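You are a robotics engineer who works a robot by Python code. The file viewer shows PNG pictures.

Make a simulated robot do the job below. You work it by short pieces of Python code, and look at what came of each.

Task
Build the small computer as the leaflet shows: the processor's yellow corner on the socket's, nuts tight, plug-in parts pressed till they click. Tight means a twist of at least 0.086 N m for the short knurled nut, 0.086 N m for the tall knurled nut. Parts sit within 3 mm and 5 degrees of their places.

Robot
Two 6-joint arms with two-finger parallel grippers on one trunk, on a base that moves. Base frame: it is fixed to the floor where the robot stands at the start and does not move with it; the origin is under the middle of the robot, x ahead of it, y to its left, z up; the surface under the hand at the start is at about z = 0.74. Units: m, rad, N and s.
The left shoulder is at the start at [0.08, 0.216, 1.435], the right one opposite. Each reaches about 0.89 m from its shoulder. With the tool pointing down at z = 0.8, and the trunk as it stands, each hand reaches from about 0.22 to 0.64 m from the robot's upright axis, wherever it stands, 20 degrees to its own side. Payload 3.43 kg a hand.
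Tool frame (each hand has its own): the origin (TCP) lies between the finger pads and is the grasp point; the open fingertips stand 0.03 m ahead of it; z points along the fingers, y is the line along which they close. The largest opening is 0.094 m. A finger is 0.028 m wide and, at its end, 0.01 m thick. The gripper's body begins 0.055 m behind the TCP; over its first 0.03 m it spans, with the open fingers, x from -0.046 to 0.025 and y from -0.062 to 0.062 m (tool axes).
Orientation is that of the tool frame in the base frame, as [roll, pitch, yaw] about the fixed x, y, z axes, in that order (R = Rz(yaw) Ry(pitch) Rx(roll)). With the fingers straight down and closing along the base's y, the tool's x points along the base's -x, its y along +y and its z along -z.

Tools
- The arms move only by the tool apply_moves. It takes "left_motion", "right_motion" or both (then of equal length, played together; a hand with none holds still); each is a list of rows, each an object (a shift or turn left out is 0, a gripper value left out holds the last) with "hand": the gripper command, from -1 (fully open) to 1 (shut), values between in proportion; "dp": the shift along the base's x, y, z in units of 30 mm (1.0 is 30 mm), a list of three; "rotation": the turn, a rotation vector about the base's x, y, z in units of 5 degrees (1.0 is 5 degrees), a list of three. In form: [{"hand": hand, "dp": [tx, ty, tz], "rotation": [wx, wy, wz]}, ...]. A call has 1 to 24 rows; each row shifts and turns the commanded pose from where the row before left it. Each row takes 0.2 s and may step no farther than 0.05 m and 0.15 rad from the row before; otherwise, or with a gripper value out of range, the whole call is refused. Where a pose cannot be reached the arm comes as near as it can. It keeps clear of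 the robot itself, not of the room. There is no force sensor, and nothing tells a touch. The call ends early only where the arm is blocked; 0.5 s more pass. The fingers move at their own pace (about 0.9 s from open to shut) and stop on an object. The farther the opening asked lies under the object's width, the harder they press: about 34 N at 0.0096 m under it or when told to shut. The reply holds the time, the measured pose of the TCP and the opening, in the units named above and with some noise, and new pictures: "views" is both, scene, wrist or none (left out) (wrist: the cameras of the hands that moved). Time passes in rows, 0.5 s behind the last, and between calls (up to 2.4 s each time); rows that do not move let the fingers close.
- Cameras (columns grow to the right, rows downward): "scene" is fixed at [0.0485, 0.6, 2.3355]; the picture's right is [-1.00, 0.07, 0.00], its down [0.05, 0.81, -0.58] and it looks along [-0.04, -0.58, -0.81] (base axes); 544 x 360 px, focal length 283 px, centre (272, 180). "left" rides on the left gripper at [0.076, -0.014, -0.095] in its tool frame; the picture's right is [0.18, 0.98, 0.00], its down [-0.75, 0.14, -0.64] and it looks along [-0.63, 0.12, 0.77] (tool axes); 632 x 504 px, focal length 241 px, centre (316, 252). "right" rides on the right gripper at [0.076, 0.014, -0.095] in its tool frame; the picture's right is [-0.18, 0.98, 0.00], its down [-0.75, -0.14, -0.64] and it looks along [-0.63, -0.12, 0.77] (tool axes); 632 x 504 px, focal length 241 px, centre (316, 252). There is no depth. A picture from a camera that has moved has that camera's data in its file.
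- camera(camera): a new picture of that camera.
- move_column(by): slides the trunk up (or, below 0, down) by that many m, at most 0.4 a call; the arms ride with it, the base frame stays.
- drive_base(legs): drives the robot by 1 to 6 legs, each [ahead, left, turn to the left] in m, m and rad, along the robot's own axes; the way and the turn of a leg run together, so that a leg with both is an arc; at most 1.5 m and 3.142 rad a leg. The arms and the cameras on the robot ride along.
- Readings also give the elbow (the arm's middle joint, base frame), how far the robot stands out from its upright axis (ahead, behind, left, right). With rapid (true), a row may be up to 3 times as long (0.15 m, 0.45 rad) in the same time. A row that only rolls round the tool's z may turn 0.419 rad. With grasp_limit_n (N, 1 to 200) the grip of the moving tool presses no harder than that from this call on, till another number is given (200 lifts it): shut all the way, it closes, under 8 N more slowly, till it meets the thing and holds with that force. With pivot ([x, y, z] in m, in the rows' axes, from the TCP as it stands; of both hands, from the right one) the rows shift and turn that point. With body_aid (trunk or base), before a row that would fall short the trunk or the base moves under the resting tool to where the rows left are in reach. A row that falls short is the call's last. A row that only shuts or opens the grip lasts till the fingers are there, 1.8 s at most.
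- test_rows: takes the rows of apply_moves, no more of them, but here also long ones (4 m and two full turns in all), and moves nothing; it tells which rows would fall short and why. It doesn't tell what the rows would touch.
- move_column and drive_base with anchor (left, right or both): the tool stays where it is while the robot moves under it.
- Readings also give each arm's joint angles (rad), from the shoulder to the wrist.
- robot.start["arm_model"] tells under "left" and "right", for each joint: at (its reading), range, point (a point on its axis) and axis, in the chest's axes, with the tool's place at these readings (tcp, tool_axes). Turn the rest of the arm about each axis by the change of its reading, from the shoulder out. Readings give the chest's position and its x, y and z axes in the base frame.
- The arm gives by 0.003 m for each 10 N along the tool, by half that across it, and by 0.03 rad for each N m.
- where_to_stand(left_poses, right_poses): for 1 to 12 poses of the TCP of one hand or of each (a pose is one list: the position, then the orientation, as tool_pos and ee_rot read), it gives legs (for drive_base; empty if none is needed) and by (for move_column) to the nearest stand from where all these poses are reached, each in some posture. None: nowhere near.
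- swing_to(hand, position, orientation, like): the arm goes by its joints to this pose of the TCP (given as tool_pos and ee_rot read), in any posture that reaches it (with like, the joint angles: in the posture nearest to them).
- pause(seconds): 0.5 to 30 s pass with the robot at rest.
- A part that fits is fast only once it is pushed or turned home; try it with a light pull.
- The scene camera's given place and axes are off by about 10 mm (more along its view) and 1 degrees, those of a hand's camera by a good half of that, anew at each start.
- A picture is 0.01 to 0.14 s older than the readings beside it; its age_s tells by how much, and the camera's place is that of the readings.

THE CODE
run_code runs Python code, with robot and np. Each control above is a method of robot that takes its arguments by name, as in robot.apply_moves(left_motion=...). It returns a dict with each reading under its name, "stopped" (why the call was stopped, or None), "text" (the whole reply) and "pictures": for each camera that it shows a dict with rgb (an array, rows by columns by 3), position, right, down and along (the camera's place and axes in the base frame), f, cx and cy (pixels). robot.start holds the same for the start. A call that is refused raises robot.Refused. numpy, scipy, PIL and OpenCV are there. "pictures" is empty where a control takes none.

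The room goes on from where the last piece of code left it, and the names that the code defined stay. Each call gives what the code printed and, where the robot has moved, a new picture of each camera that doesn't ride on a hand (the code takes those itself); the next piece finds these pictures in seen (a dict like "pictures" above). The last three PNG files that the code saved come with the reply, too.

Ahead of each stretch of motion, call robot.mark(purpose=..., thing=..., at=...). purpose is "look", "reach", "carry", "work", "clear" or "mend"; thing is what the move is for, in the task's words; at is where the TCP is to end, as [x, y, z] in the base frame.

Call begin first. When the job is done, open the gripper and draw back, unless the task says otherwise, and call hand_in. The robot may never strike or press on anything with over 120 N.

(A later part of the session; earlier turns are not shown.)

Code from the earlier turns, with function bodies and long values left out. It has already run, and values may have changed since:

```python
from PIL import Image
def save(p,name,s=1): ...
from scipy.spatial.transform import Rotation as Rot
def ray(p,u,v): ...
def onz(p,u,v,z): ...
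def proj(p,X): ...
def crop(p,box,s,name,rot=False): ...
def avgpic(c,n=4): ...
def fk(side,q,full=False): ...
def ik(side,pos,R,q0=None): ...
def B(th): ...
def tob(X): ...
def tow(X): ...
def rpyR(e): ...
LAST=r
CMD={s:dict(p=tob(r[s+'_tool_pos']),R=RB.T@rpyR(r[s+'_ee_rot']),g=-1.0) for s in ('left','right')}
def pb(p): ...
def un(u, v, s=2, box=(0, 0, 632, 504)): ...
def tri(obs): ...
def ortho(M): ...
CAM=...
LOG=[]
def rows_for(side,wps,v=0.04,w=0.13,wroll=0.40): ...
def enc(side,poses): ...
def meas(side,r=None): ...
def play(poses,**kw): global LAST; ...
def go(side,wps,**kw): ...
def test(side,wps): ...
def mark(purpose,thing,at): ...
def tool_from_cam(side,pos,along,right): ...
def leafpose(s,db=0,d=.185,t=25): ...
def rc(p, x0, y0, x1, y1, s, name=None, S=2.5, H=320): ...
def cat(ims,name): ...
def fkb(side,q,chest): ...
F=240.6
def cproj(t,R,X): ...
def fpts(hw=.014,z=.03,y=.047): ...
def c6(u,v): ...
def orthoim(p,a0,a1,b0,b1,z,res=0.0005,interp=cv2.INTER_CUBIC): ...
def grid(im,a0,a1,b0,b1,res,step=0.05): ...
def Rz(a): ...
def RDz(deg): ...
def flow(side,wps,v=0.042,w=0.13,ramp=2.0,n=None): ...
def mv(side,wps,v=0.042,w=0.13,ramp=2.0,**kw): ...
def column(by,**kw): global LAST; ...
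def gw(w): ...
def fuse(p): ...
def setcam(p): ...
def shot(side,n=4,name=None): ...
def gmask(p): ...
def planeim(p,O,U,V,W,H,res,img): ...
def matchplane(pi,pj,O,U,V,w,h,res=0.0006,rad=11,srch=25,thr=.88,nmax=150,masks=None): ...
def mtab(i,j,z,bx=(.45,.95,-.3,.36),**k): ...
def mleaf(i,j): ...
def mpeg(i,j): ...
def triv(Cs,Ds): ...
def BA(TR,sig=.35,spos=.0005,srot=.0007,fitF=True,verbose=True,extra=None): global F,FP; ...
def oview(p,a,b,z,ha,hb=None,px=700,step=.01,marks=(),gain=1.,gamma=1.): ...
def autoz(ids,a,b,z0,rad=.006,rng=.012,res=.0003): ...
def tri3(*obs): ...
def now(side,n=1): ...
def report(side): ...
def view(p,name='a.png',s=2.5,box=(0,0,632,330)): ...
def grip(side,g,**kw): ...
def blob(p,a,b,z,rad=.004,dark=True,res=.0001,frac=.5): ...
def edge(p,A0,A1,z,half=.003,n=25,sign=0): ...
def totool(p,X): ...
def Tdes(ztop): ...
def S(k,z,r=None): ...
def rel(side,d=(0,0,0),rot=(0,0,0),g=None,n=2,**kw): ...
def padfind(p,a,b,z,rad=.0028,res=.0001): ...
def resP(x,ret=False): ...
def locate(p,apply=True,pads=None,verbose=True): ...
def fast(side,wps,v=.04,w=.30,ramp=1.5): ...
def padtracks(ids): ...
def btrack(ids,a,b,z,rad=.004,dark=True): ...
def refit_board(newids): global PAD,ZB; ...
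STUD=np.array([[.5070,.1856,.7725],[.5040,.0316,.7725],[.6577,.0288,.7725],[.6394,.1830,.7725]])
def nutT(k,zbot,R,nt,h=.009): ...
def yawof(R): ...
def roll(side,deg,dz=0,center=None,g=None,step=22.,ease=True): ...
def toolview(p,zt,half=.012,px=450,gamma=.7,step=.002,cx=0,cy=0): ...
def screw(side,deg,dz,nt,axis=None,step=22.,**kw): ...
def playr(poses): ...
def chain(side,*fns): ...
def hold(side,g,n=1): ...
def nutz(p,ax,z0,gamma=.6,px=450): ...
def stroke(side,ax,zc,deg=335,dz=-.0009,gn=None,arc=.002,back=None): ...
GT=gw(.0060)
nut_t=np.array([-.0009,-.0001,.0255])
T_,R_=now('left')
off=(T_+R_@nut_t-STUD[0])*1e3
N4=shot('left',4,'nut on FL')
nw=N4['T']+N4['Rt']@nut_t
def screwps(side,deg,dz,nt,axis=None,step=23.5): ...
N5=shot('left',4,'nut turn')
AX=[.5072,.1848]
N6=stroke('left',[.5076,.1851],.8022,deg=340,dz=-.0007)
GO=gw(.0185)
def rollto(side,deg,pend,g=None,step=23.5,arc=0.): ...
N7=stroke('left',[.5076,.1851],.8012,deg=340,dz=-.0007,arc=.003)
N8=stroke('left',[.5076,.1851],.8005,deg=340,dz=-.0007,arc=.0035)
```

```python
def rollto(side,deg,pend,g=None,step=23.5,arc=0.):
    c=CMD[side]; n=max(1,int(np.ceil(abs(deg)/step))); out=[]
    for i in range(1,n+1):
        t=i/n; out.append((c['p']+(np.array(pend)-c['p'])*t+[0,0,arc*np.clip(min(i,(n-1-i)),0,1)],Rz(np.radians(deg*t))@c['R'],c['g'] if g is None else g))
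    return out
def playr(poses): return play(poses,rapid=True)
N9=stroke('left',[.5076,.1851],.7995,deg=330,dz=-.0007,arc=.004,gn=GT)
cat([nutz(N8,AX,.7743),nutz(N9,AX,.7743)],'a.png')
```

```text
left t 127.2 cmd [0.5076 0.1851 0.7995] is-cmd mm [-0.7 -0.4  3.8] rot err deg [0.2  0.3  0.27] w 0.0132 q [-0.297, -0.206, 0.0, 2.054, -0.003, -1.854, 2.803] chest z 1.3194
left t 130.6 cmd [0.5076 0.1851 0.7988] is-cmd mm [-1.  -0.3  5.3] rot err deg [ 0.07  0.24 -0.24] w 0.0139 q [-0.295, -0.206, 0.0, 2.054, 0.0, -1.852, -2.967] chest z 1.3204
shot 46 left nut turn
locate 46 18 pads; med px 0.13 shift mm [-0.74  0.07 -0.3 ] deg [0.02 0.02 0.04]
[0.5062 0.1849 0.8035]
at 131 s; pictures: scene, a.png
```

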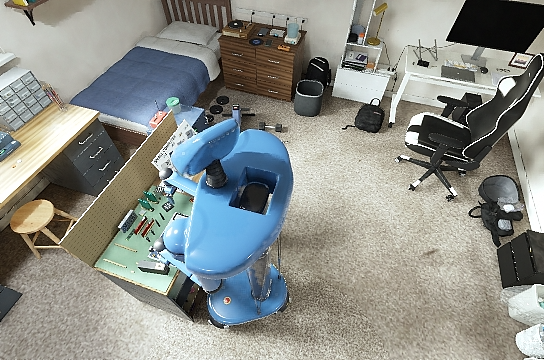

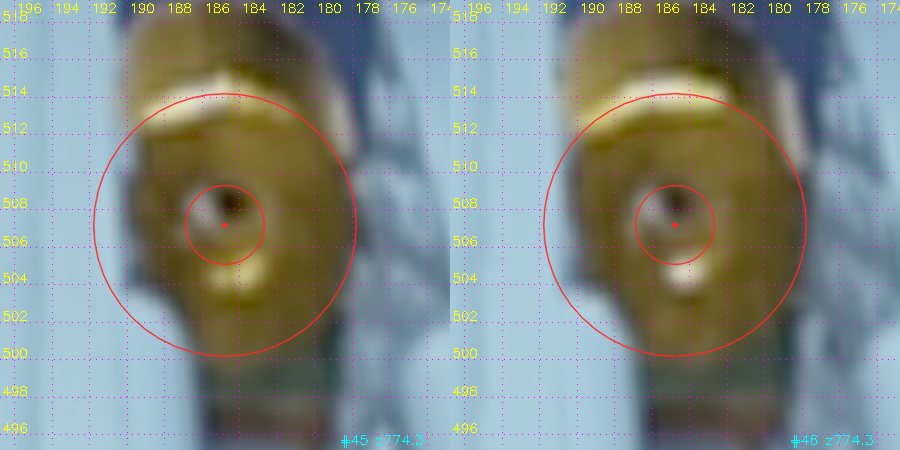

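```python
grip('left',gw(.020))
N10=shot('left',8,'nut open'); locate(N10); print(N10['T'])
cat([nutz(N10,AX,.7743,px=600),Image.fromarray(N10['rgb']).crop((236,130,396,270)).rotate(180).resize((915,800),Image.BICUBIC)],'a.png')
view(N10,'b.png')
```

```text
left t 131.6 cmd [0.5076 0.1851 0.7988] is-cmd mm [-1.4 -2.2  4.8] rot err deg [ 0.03  0.28 -0.36] w 0.0197 q [-0.297, -0.204, 0.0, 2.054, 0.0, -1.855, -2.967] chest z 1.3187
shot 47 left nut open
locate 47 18 pads; med px 0.13 shift mm [0.07 0.62 0.51] deg [0.01 0.   0.05]
[0.5067 0.1836 0.8042]
at 132 s; pictures: scene, a.png, b.png
```

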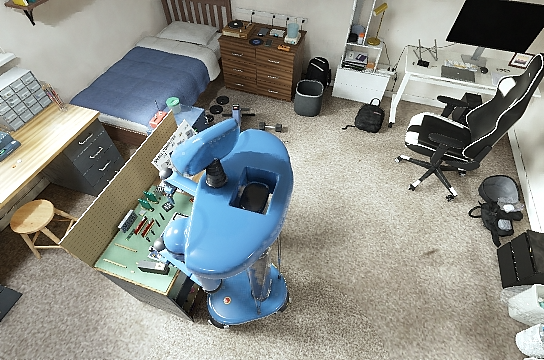

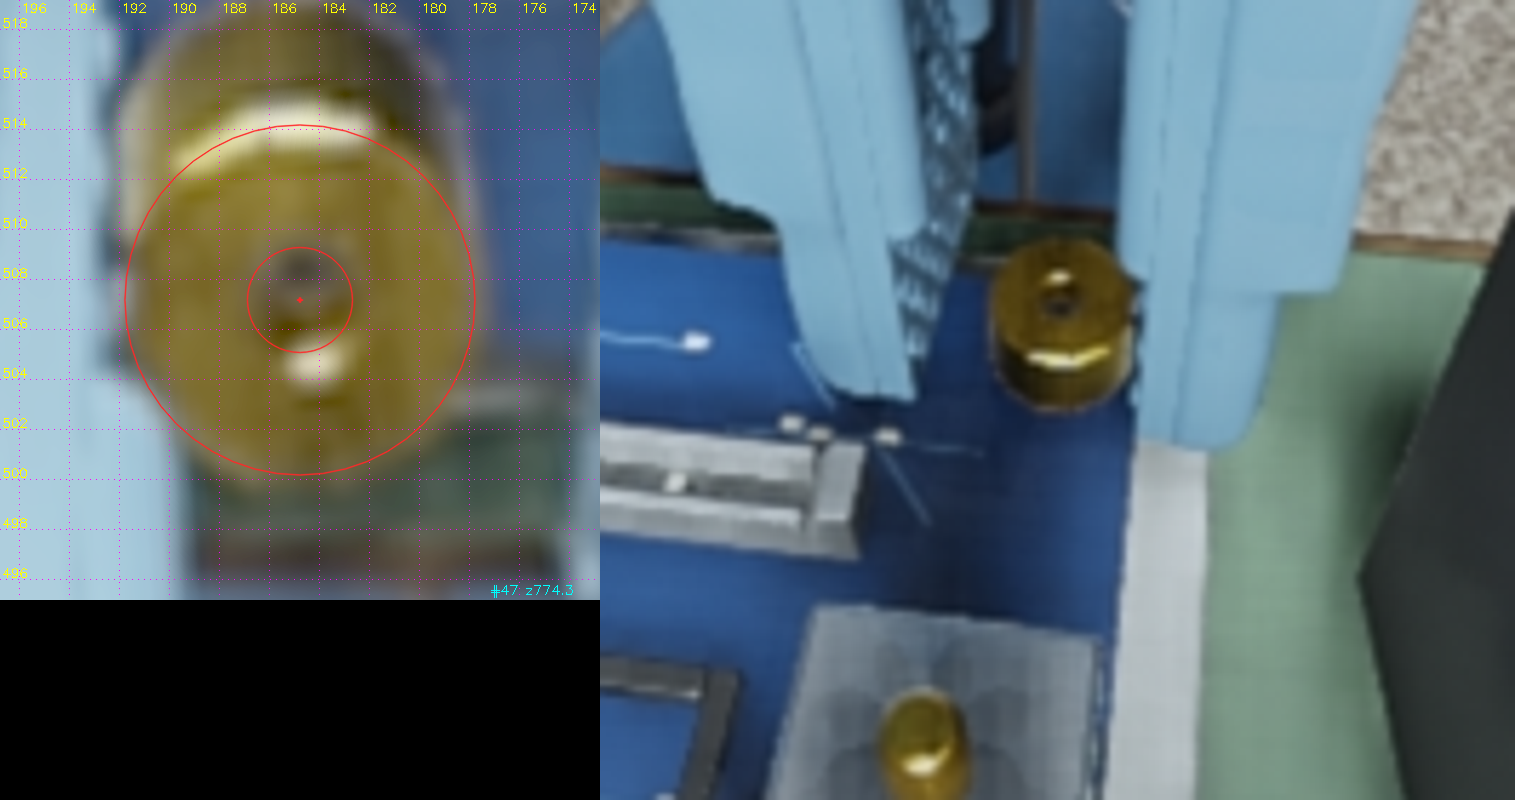

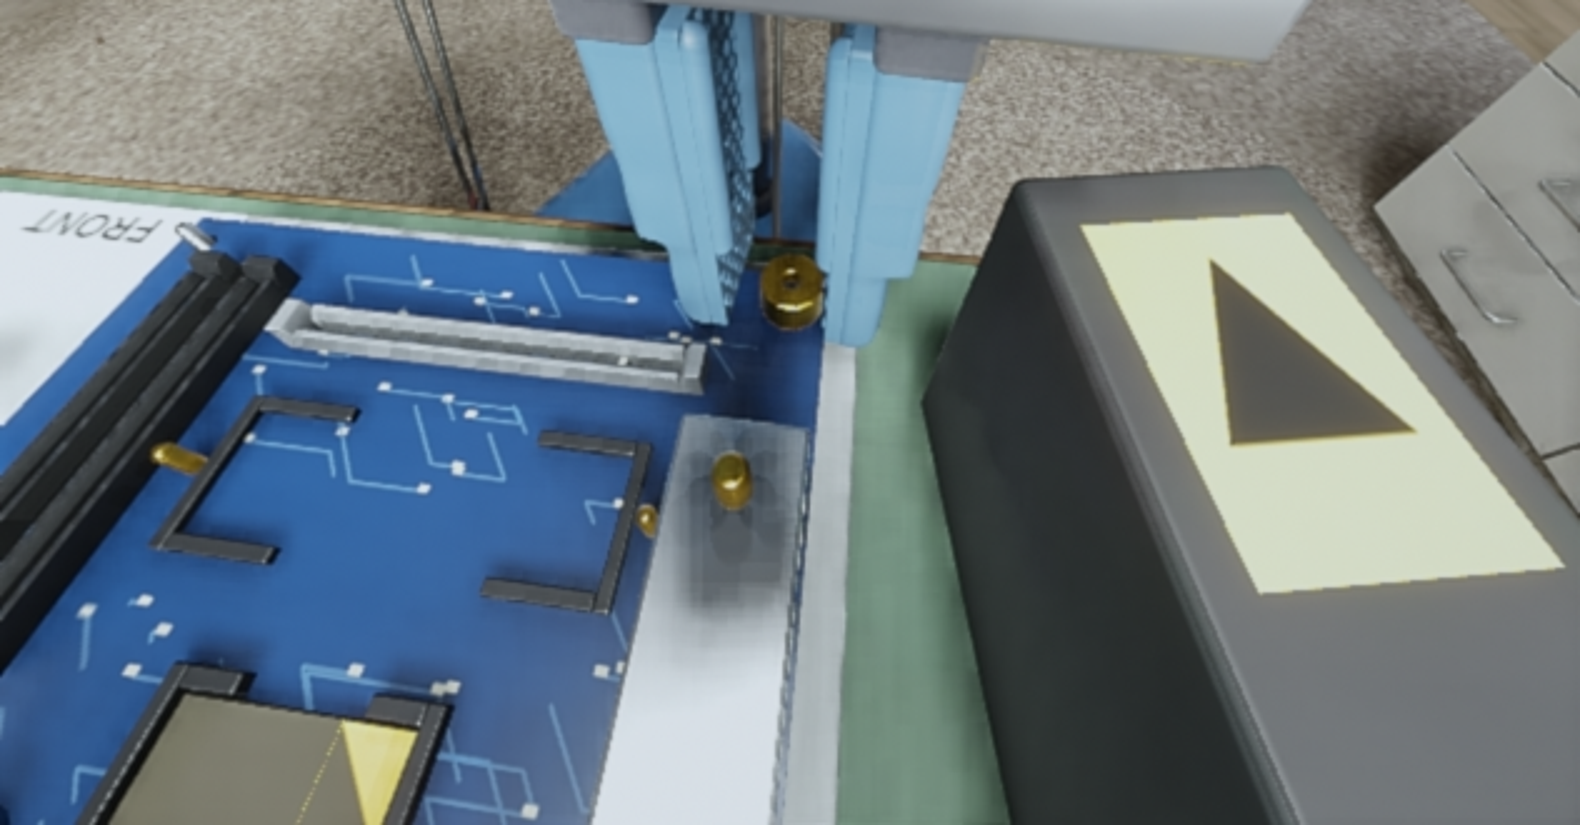

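```python
cat([oview(LOG[i],.545,.24,.829,.045,.045,px=450,step=.01,gamma=.7) for i in (18,40,43,47)],'a.png')
q=LOG[47]; im=Image.fromarray(q['rgb']).rotate(180).resize((1580,1260),Image.BICUBIC); im.save('b.png')
for uv in [(978,75),(965,80),(912,277),(880,280),(875,340)]:
    u,v=632-uv[0]/2.5,330-uv[1]/2.5; d=CAM['left']['R']@np.array([(u-316)/F,(v-252)/F,1]); t=CAM['left']['t']
    print(uv,[(t+d*(x-t[0])/d[0]).round(4) for x in (.014,.018,.022)])
```

```text
(978, 75) [array([ 0.014 , -0.0257, -0.043 ]), array([ 0.018 , -0.025 , -0.0461]), array([ 0.022 , -0.0243, -0.0491])]
(965, 80) [array([ 0.014 , -0.0245, -0.0421]), array([ 0.018 , -0.0238, -0.0452]), array([ 0.022 , -0.0232, -0.0483])]
(912, 277) [array([ 0.014 , -0.0247,  0.0007]), array([ 0.018 , -0.024 , -0.0053]), array([ 0.022 , -0.0234, -0.0113])]
(880, 280) [array([ 0.014 , -0.0195,  0.0031]), array([ 0.018 , -0.0192, -0.003 ]), array([ 0.022 , -0.0188, -0.0092])]
(875, 340) [array([ 0.014 , -0.0209,  0.0255]), array([ 0.018 , -0.0205,  0.0178]), array([ 0.022 , -0.0201,  0.0102])]
at 132 s; pictures: a.png, b.png
```

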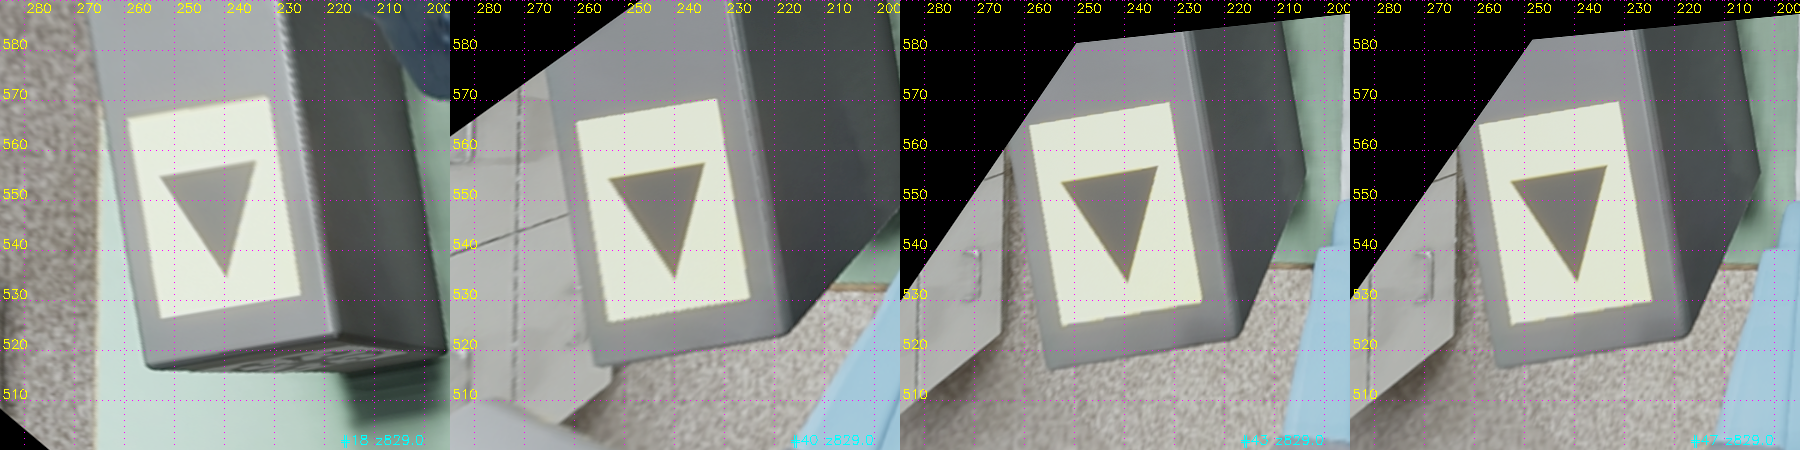

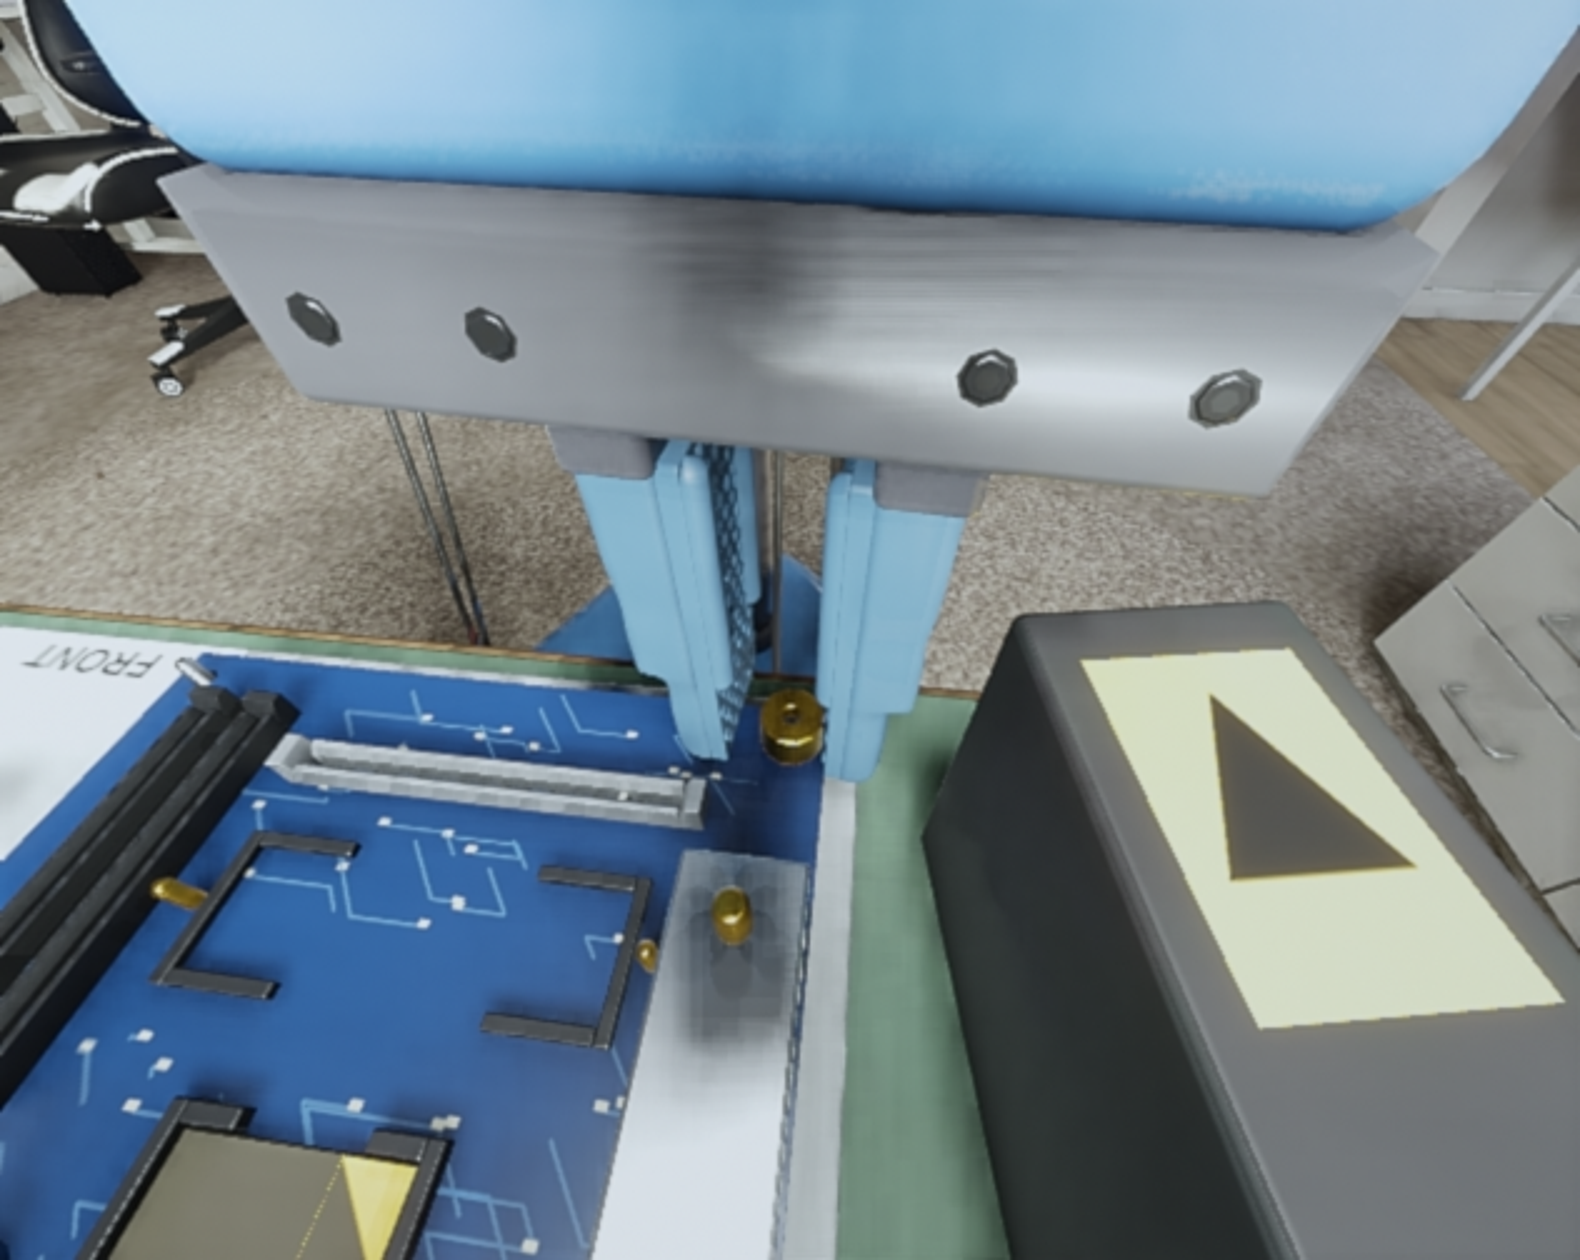

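```python
test('left',[dict(p=[.5076,.1851,z]) for z in (.798,.79,.775,.76)])
print(LAST['text'])
crop(avgpic('scene',4),(110,190,290,340),7,'a.png')
```

```text
every row is in reach
time: 131.6
left_tool_pos: [0.5381, -0.0179, 0.8039]
left_ee_rot: [-3.142, 0.005, -0.471]
left_gripper_width: 0.0197
left_joint angles: [-0.297, -0.204, 0.0, 2.054, 0.0, -1.855, -2.967]
left_elbow: [0.2876, 0.1714, 0.9569]
right_tool_pos: [0.5608, -0.4281, 0.861]
right_ee_rot: [-3.139, 0.001, 2.76]
right_gripper_width: 0.0938
right_joint angles: [0.066, 0.234, 0.0, 1.738, -0.002, -1.969, -0.035]
right_elbow: [0.2805, -0.3022, 0.9771]
left joints allow a turn about the tool's z of: [0.0, -5.934]
trunk travel left (down, up): [-0.651, 0.189]
robot x, y, heading: [0.1698, -0.0238, -0.351]
stands out: [0.553, 0.38, 0.348, 0.349]
chest position: [0.1677, -0.0243, 1.3187]
chest axes: [[0.9395, -0.3426, -0.0002], [0.3426, 0.9395, -0.0001], [0.0002, 0.0, 1.0]]
at 132 s; pictures: scene, a.png
```

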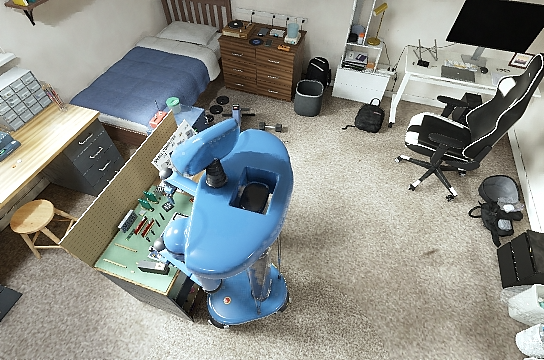

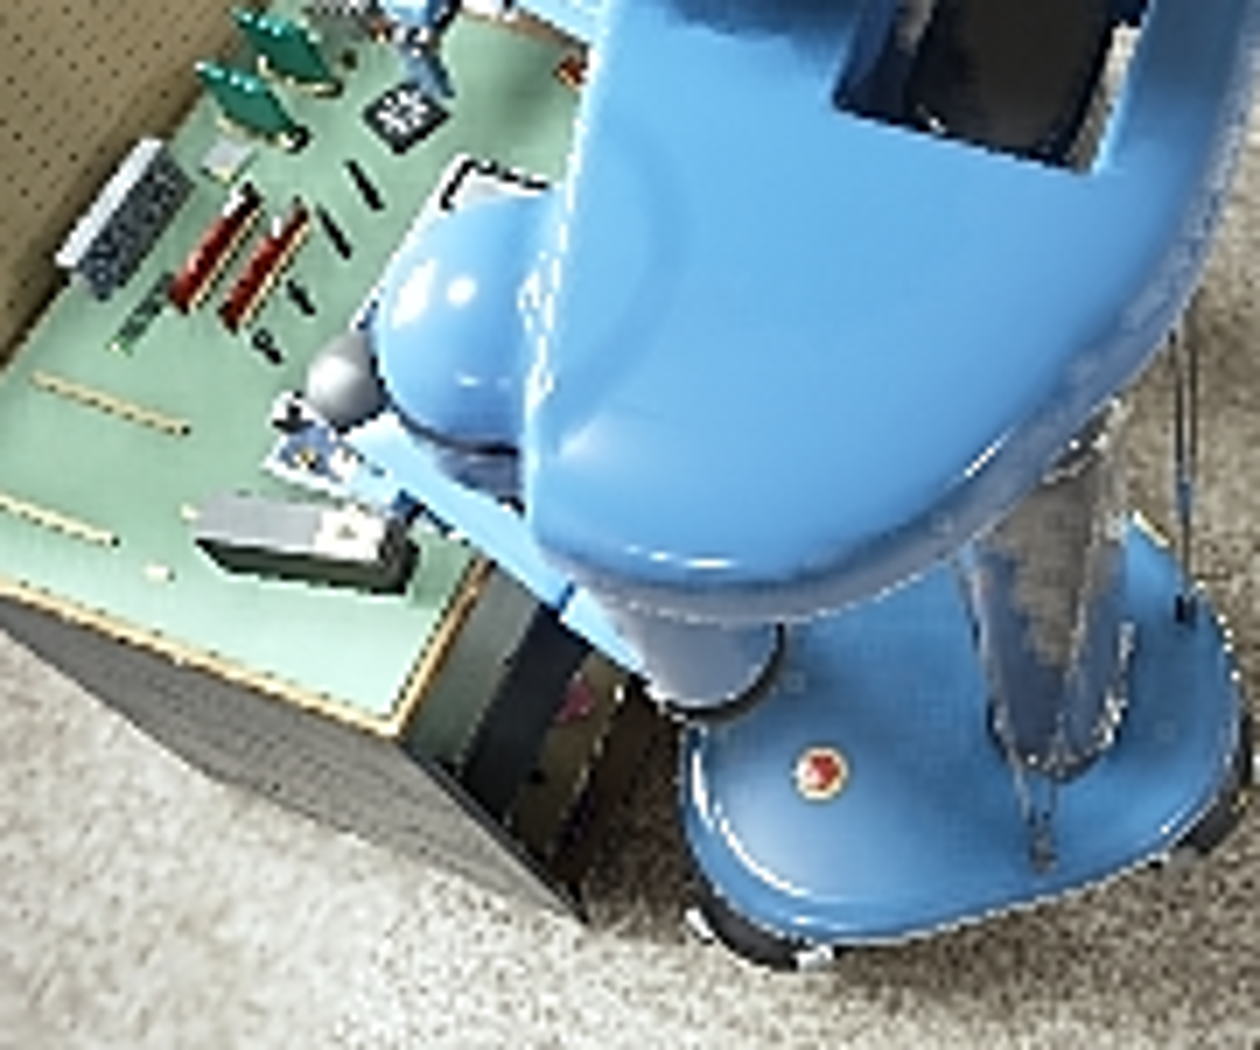

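```python
ps=rollto('left',330,[.5076,.1853,.8085])
ps=[(np.r_[p[:2],.8085],R,g) for p,R,g in ps]
playr({'left':ps})
rel('left',(0,0,-9.5),n=2)
N11=shot('left',6,'nut open'); locate(N11); print(N11['T'])
cat([nutz(N11,AX,.7743,px=600),Image.fromarray(N11['rgb']).crop((236,130,396,270)).rotate(180).resize((915,800),Image.BICUBIC)],'a.png')
```

```text
left t 135.0 cmd [0.5076 0.1853 0.8085] is-cmd mm [-1.4 -1.3  4.4] rot err deg [-0.17  0.28  0.02] w 0.0197 q [-0.293, -0.201, 0.0, 2.08, 0.003, -1.883, 2.796] chest z 1.3187
left t 135.9 cmd [0.5076 0.1853 0.799 ] is-cmd mm [-1.9 -1.   4.4] rot err deg [-0.17  0.24 -0.15] w 0.0197 q [-0.293, -0.206, 0.0, 2.054, 0.003, -1.852, 2.793] chest z 1.3187
shot 48 left nut open
locate 48 16 pads; med px 0.11 shift mm [ 0.37 -0.55  0.42] deg [ 0.   -0.01  0.03]
[0.5067 0.1838 0.8039]
at 136 s; pictures: scene, a.png
```

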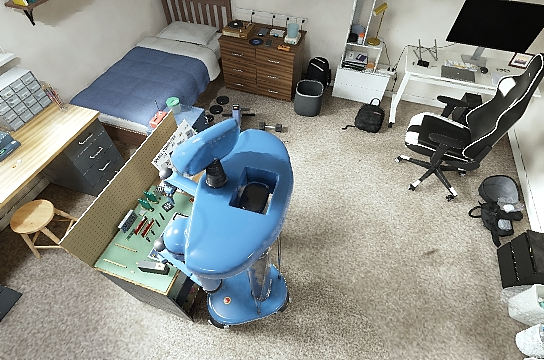

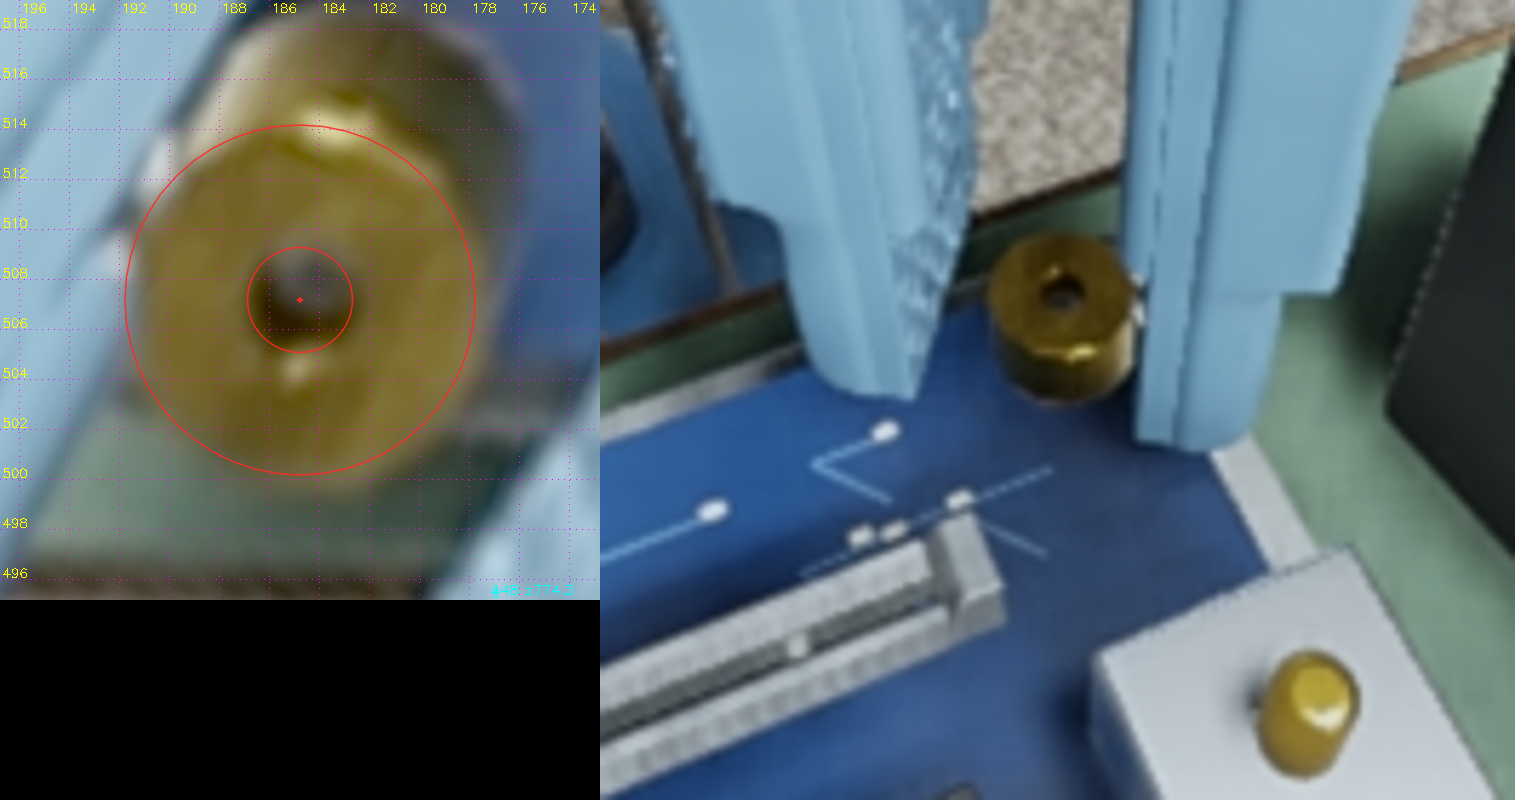

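```python
def enc(side,poses):
    c=CMD[side]; p,R=c['p'].copy(),c['R'].copy(); rows=[]
    for p1,R1,g in poses:
        dp=np.round(tow(p1-p)/0.03,2); rv=np.round(tow(Rot.from_matrix(R1@R.T).as_rotvec())/np.radians(5),2)
        rows.append(dict(hand=float(g),dp=[float(x) for x in dp],rotation=[float(x) for x in rv]))
        p=p+tob(dp*.03); R=Rot.from_rotvec(tob(rv*np.radians(5))).as_matrix()@R
    enc.end[side]=(p,R)
    return rows
enc.end={}
def play(poses,quiet=False,**kw):
    global LAST
    n=max(len(v) for v in poses.values())
    poses={s:list(v)+[v[-1]]*(n-len(v)) for s,v in poses.items()}
    k=int(np.ceil(n/24)); m=int(np.ceil(n/k))
    for i in range(0,n,m):
        args={s+'_motion':enc(s,poses[s][i:i+m]) for s in poses}
        r=robot.apply_moves(**args,**kw); LAST=r
        for s in poses: CMD[s]=dict(p=enc.end[s][0],R=ortho(enc.end[s][1]),g=poses[s][i:i+m][-1][2])
        if r['stopped']:
            print('STOPPED',r['stopped']); print(r['text'])
            for s in poses: CMD[s]['p'],CMD[s]['R']=now(s)
            return False
    if not quiet:
        for s in poses: report(s)
    return True
def sync(side,p=None,rot=True):
    T,R=now(side) if p is None else (p['T'],p['Rt'])
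    CMD[side]['p']=T.copy()
    if rot: CMD[side]['R']=R.copy()
sync('left',N11)
go('left',[dict(p=[.5072,.1848,.8003],R=RDz(yawof(CMD['left']['R'])),n=1)])
grip('left',GT)
playr({'left':rollto('left',-165,CMD['left']['p']+[0,0,-.0003])})
N12=shot('left',6,'nut last'); locate(N12); print(N12['T'])
cat([nutz(N12,AX,.7743,px=600),toolview(N12,N12['T'][2]-.7743,px=600)],'a.png')
```

```text
left t 136.3 cmd [0.5073 0.1847 0.8003] is-cmd mm [ 0.   0.5 -0.1] rot err deg [ 0.02 -0.27 -0.12] w 0.0197 q [-0.293, -0.209, 0.0, 2.047, -0.002, -1.833, 2.789] chest z 1.3187
left t 137.1 cmd [0.5073 0.1847 0.8003] is-cmd mm [-0.9 -0.4 -0.3] rot err deg [ 0.45 -0.04 -0.05] w 0.0137 q [-0.298, -0.208, 0.0, 2.044, -0.007, -1.838, 2.794] chest z 1.3187
left t 139.1 cmd [0.5073 0.1847 0.8   ] is-cmd mm [-0.1 -0.2  0.8] rot err deg [-0.17  0.08  0.23] w 0.0138 q [-0.29, -0.206, 0.0, 2.046, 0.003, -1.84, -0.086] chest z 1.3188
shot 49 left nut last
locate 49 5 pads; med px 0.12 shift mm [ 0.36 -0.15  0.24] deg [-0.   -0.    0.01]
[0.5079 0.1846 0.801 ]
at 139 s; pictures: scene, a.png
```

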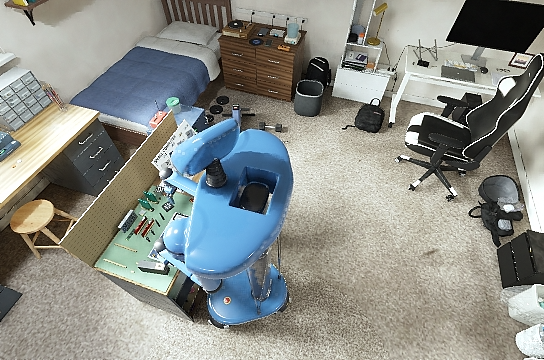

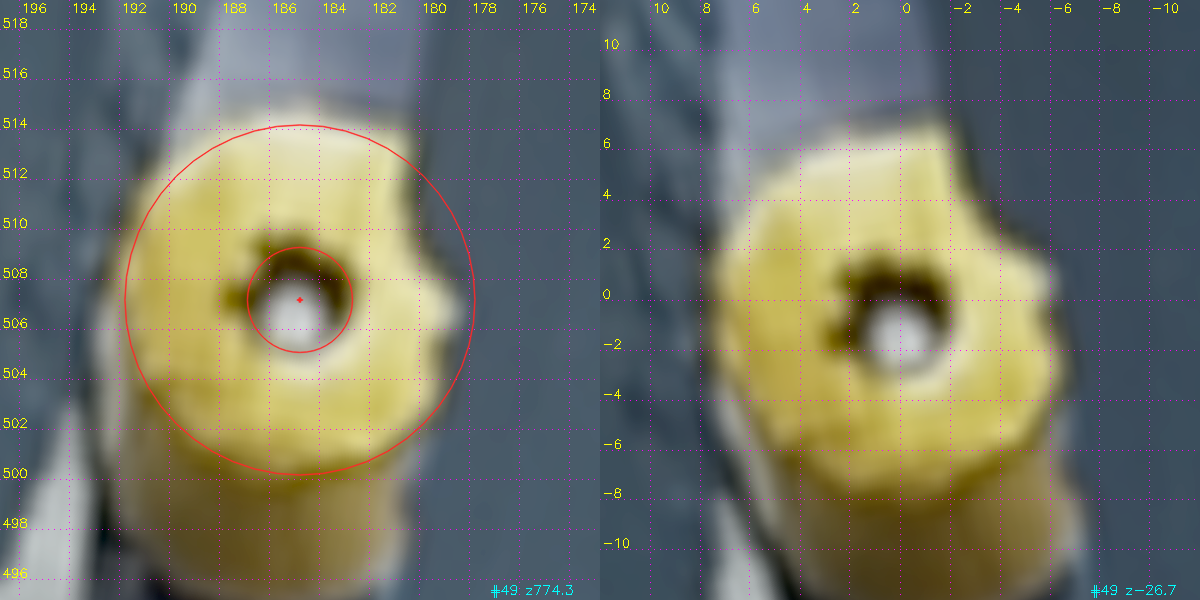

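```python
playr({'left':rollto('left',-165,CMD['left']['p'])})
N13=shot('left',10,'nut last'); locate(N13); print(N13['T'])
cat([nutz(p,AX,.7743,px=450,gamma=.5) for p in (N7,N8,N10,N13)],'a.png')
```

```text
left t 141.6 cmd [0.5073 0.1847 0.8   ] is-cmd mm [-0.4 -0.2 -0.2] rot err deg [0.22 0.16 0.12] w 0.0133 q [-0.295, -0.206, 0.0, 2.042, -0.003, -1.84, -2.964] chest z 1.3187
shot 50 left nut last
locate 50 19 pads; med px 0.14 shift mm [ 0.39 -0.05  0.5 ] deg [-0.   -0.01  0.06]
[0.5078 0.1846 0.8002]
at 142 s; pictures: scene, a.png
```

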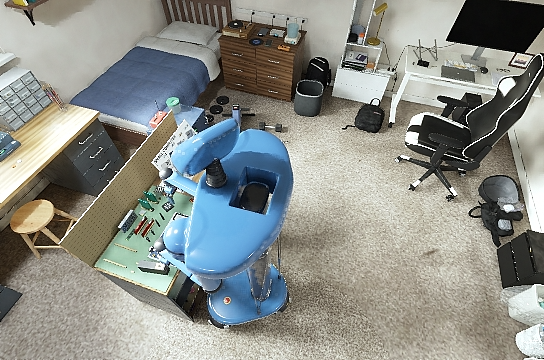

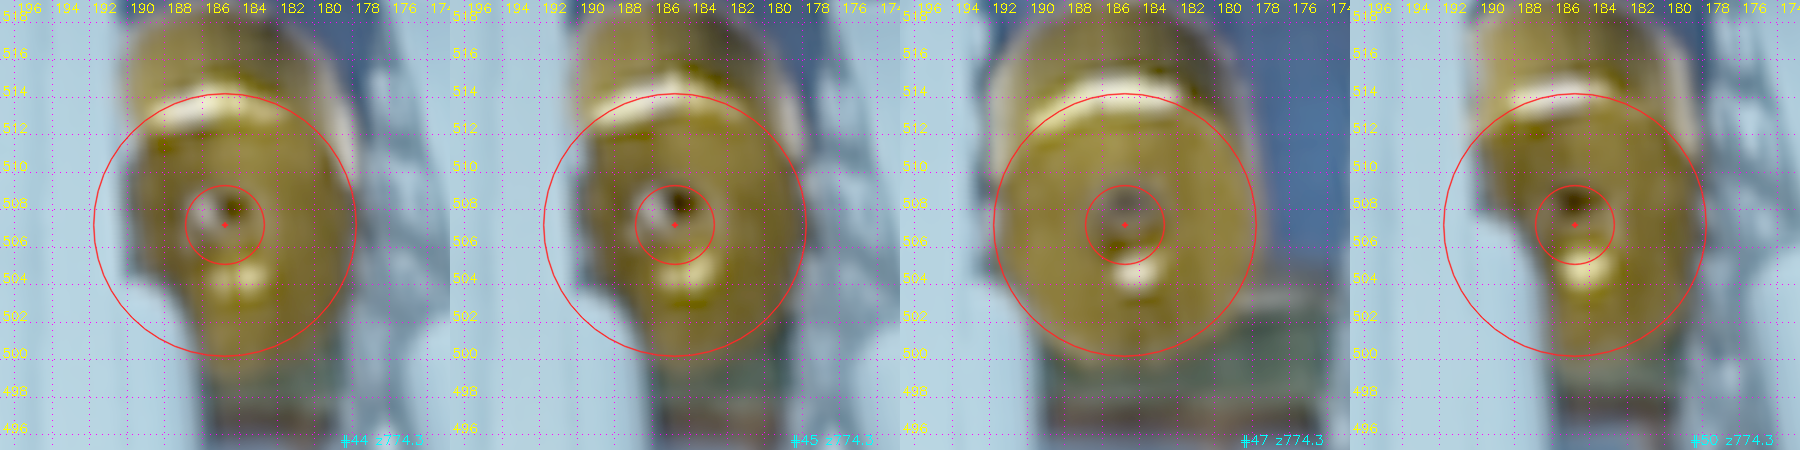

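```python
def checkturn(side,ax,zc,back=60,fwd=45,arc=.004,gn=None):
    c=CMD[side]
    ps=chain(side,lambda:hold(side,GO),lambda:[(np.r_[c['p'][:2],zc+arc],c['R'],GO)] if arc else hold(side,GO),
        lambda:roll(side,back,0),lambda:[(np.r_[ax[:2],zc],CMD[side]['R'],GO)],lambda:hold(side,gn or GT))
    playr({side:ps}); w0=LAST[side+'_gripper_width']
    p0=shot(side,6,'check0'); locate(p0)
    playr({side:roll(side,-fwd,0,step=15)}); w1=LAST[side+'_gripper_width']
    p1=shot(side,6,'check1'); locate(p1); print('widths',w0,w1); return p0,p1
p0,p1=checkturn('left',[.5072,.1848],.8003)
cat([nutz(p,AX,.7743,px=600,gamma=.5) for p in (N13,p0,p1)],'a.png')
```

```text
left t 144.5 cmd [0.5073 0.1847 0.8003] is-cmd mm [0.2 0.9 0.1] rot err deg [-0.1   0.16  0.07] w 0.0127 q [-0.288, -0.206, 0.0, 2.046, 0.002, -1.841, -1.923] chest z 1.3188
shot 51 left check0
locate 51 11 pads; med px 0.13 shift mm [-0.22 -0.37  0.07] deg [ 0.  0. -0.]
left t 145.5 cmd [0.5073 0.1847 0.8003] is-cmd mm [-1.3  0.2 -0.2] rot err deg [ 0.5  -0.04  0.06] w 0.0135 q [-0.3, -0.208, 0.0, 2.046, -0.009, -1.84, -2.7] chest z 1.3187
shot 52 left check1
locate 52 18 pads; med px 0.12 shift mm [ 0.04 -0.47  0.29] deg [0.   0.01 0.04]
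widths 0.0127 0.0135
at 146 s; pictures: scene, a.png
```

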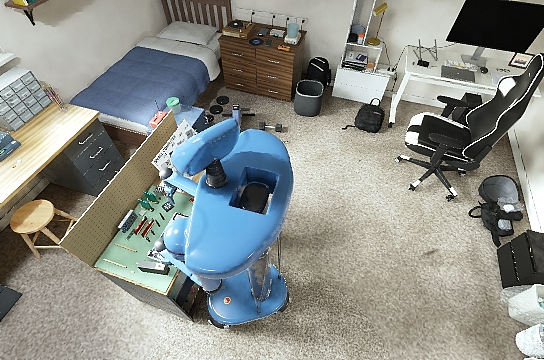

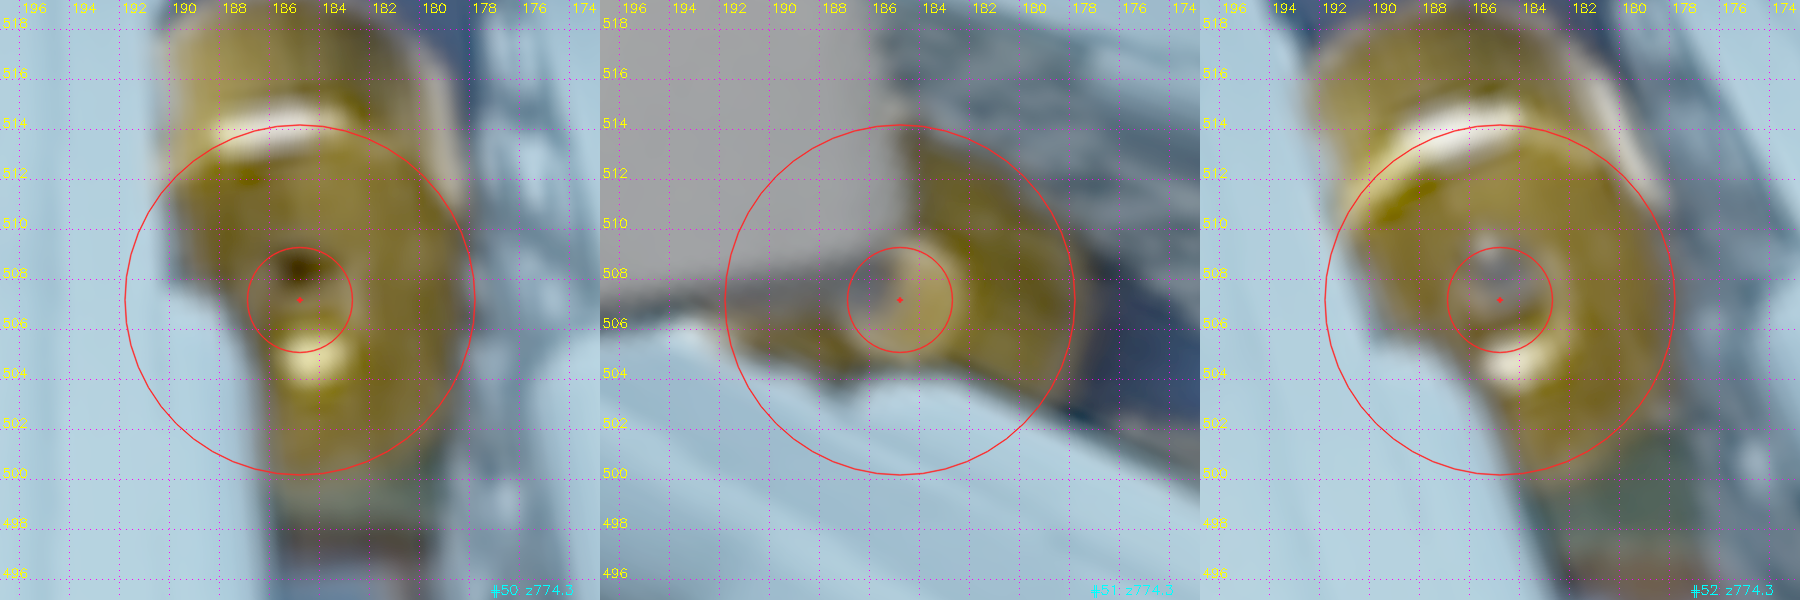

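```python
cat([oview(LOG[i],.84,-.16,.759,.1,.1,px=600,step=.01,gamma=.8) for i in (0,6,8)],'a.png')
cat([oview(LOG[i],.85,-.14,.83,.08,.1,px=600,step=.01,gamma=.8) for i in (0,6,1)],'b.png')
view(LOG[6],'c.png',2.5)
```

```text
at 146 s; pictures: a.png, b.png, c.png
```

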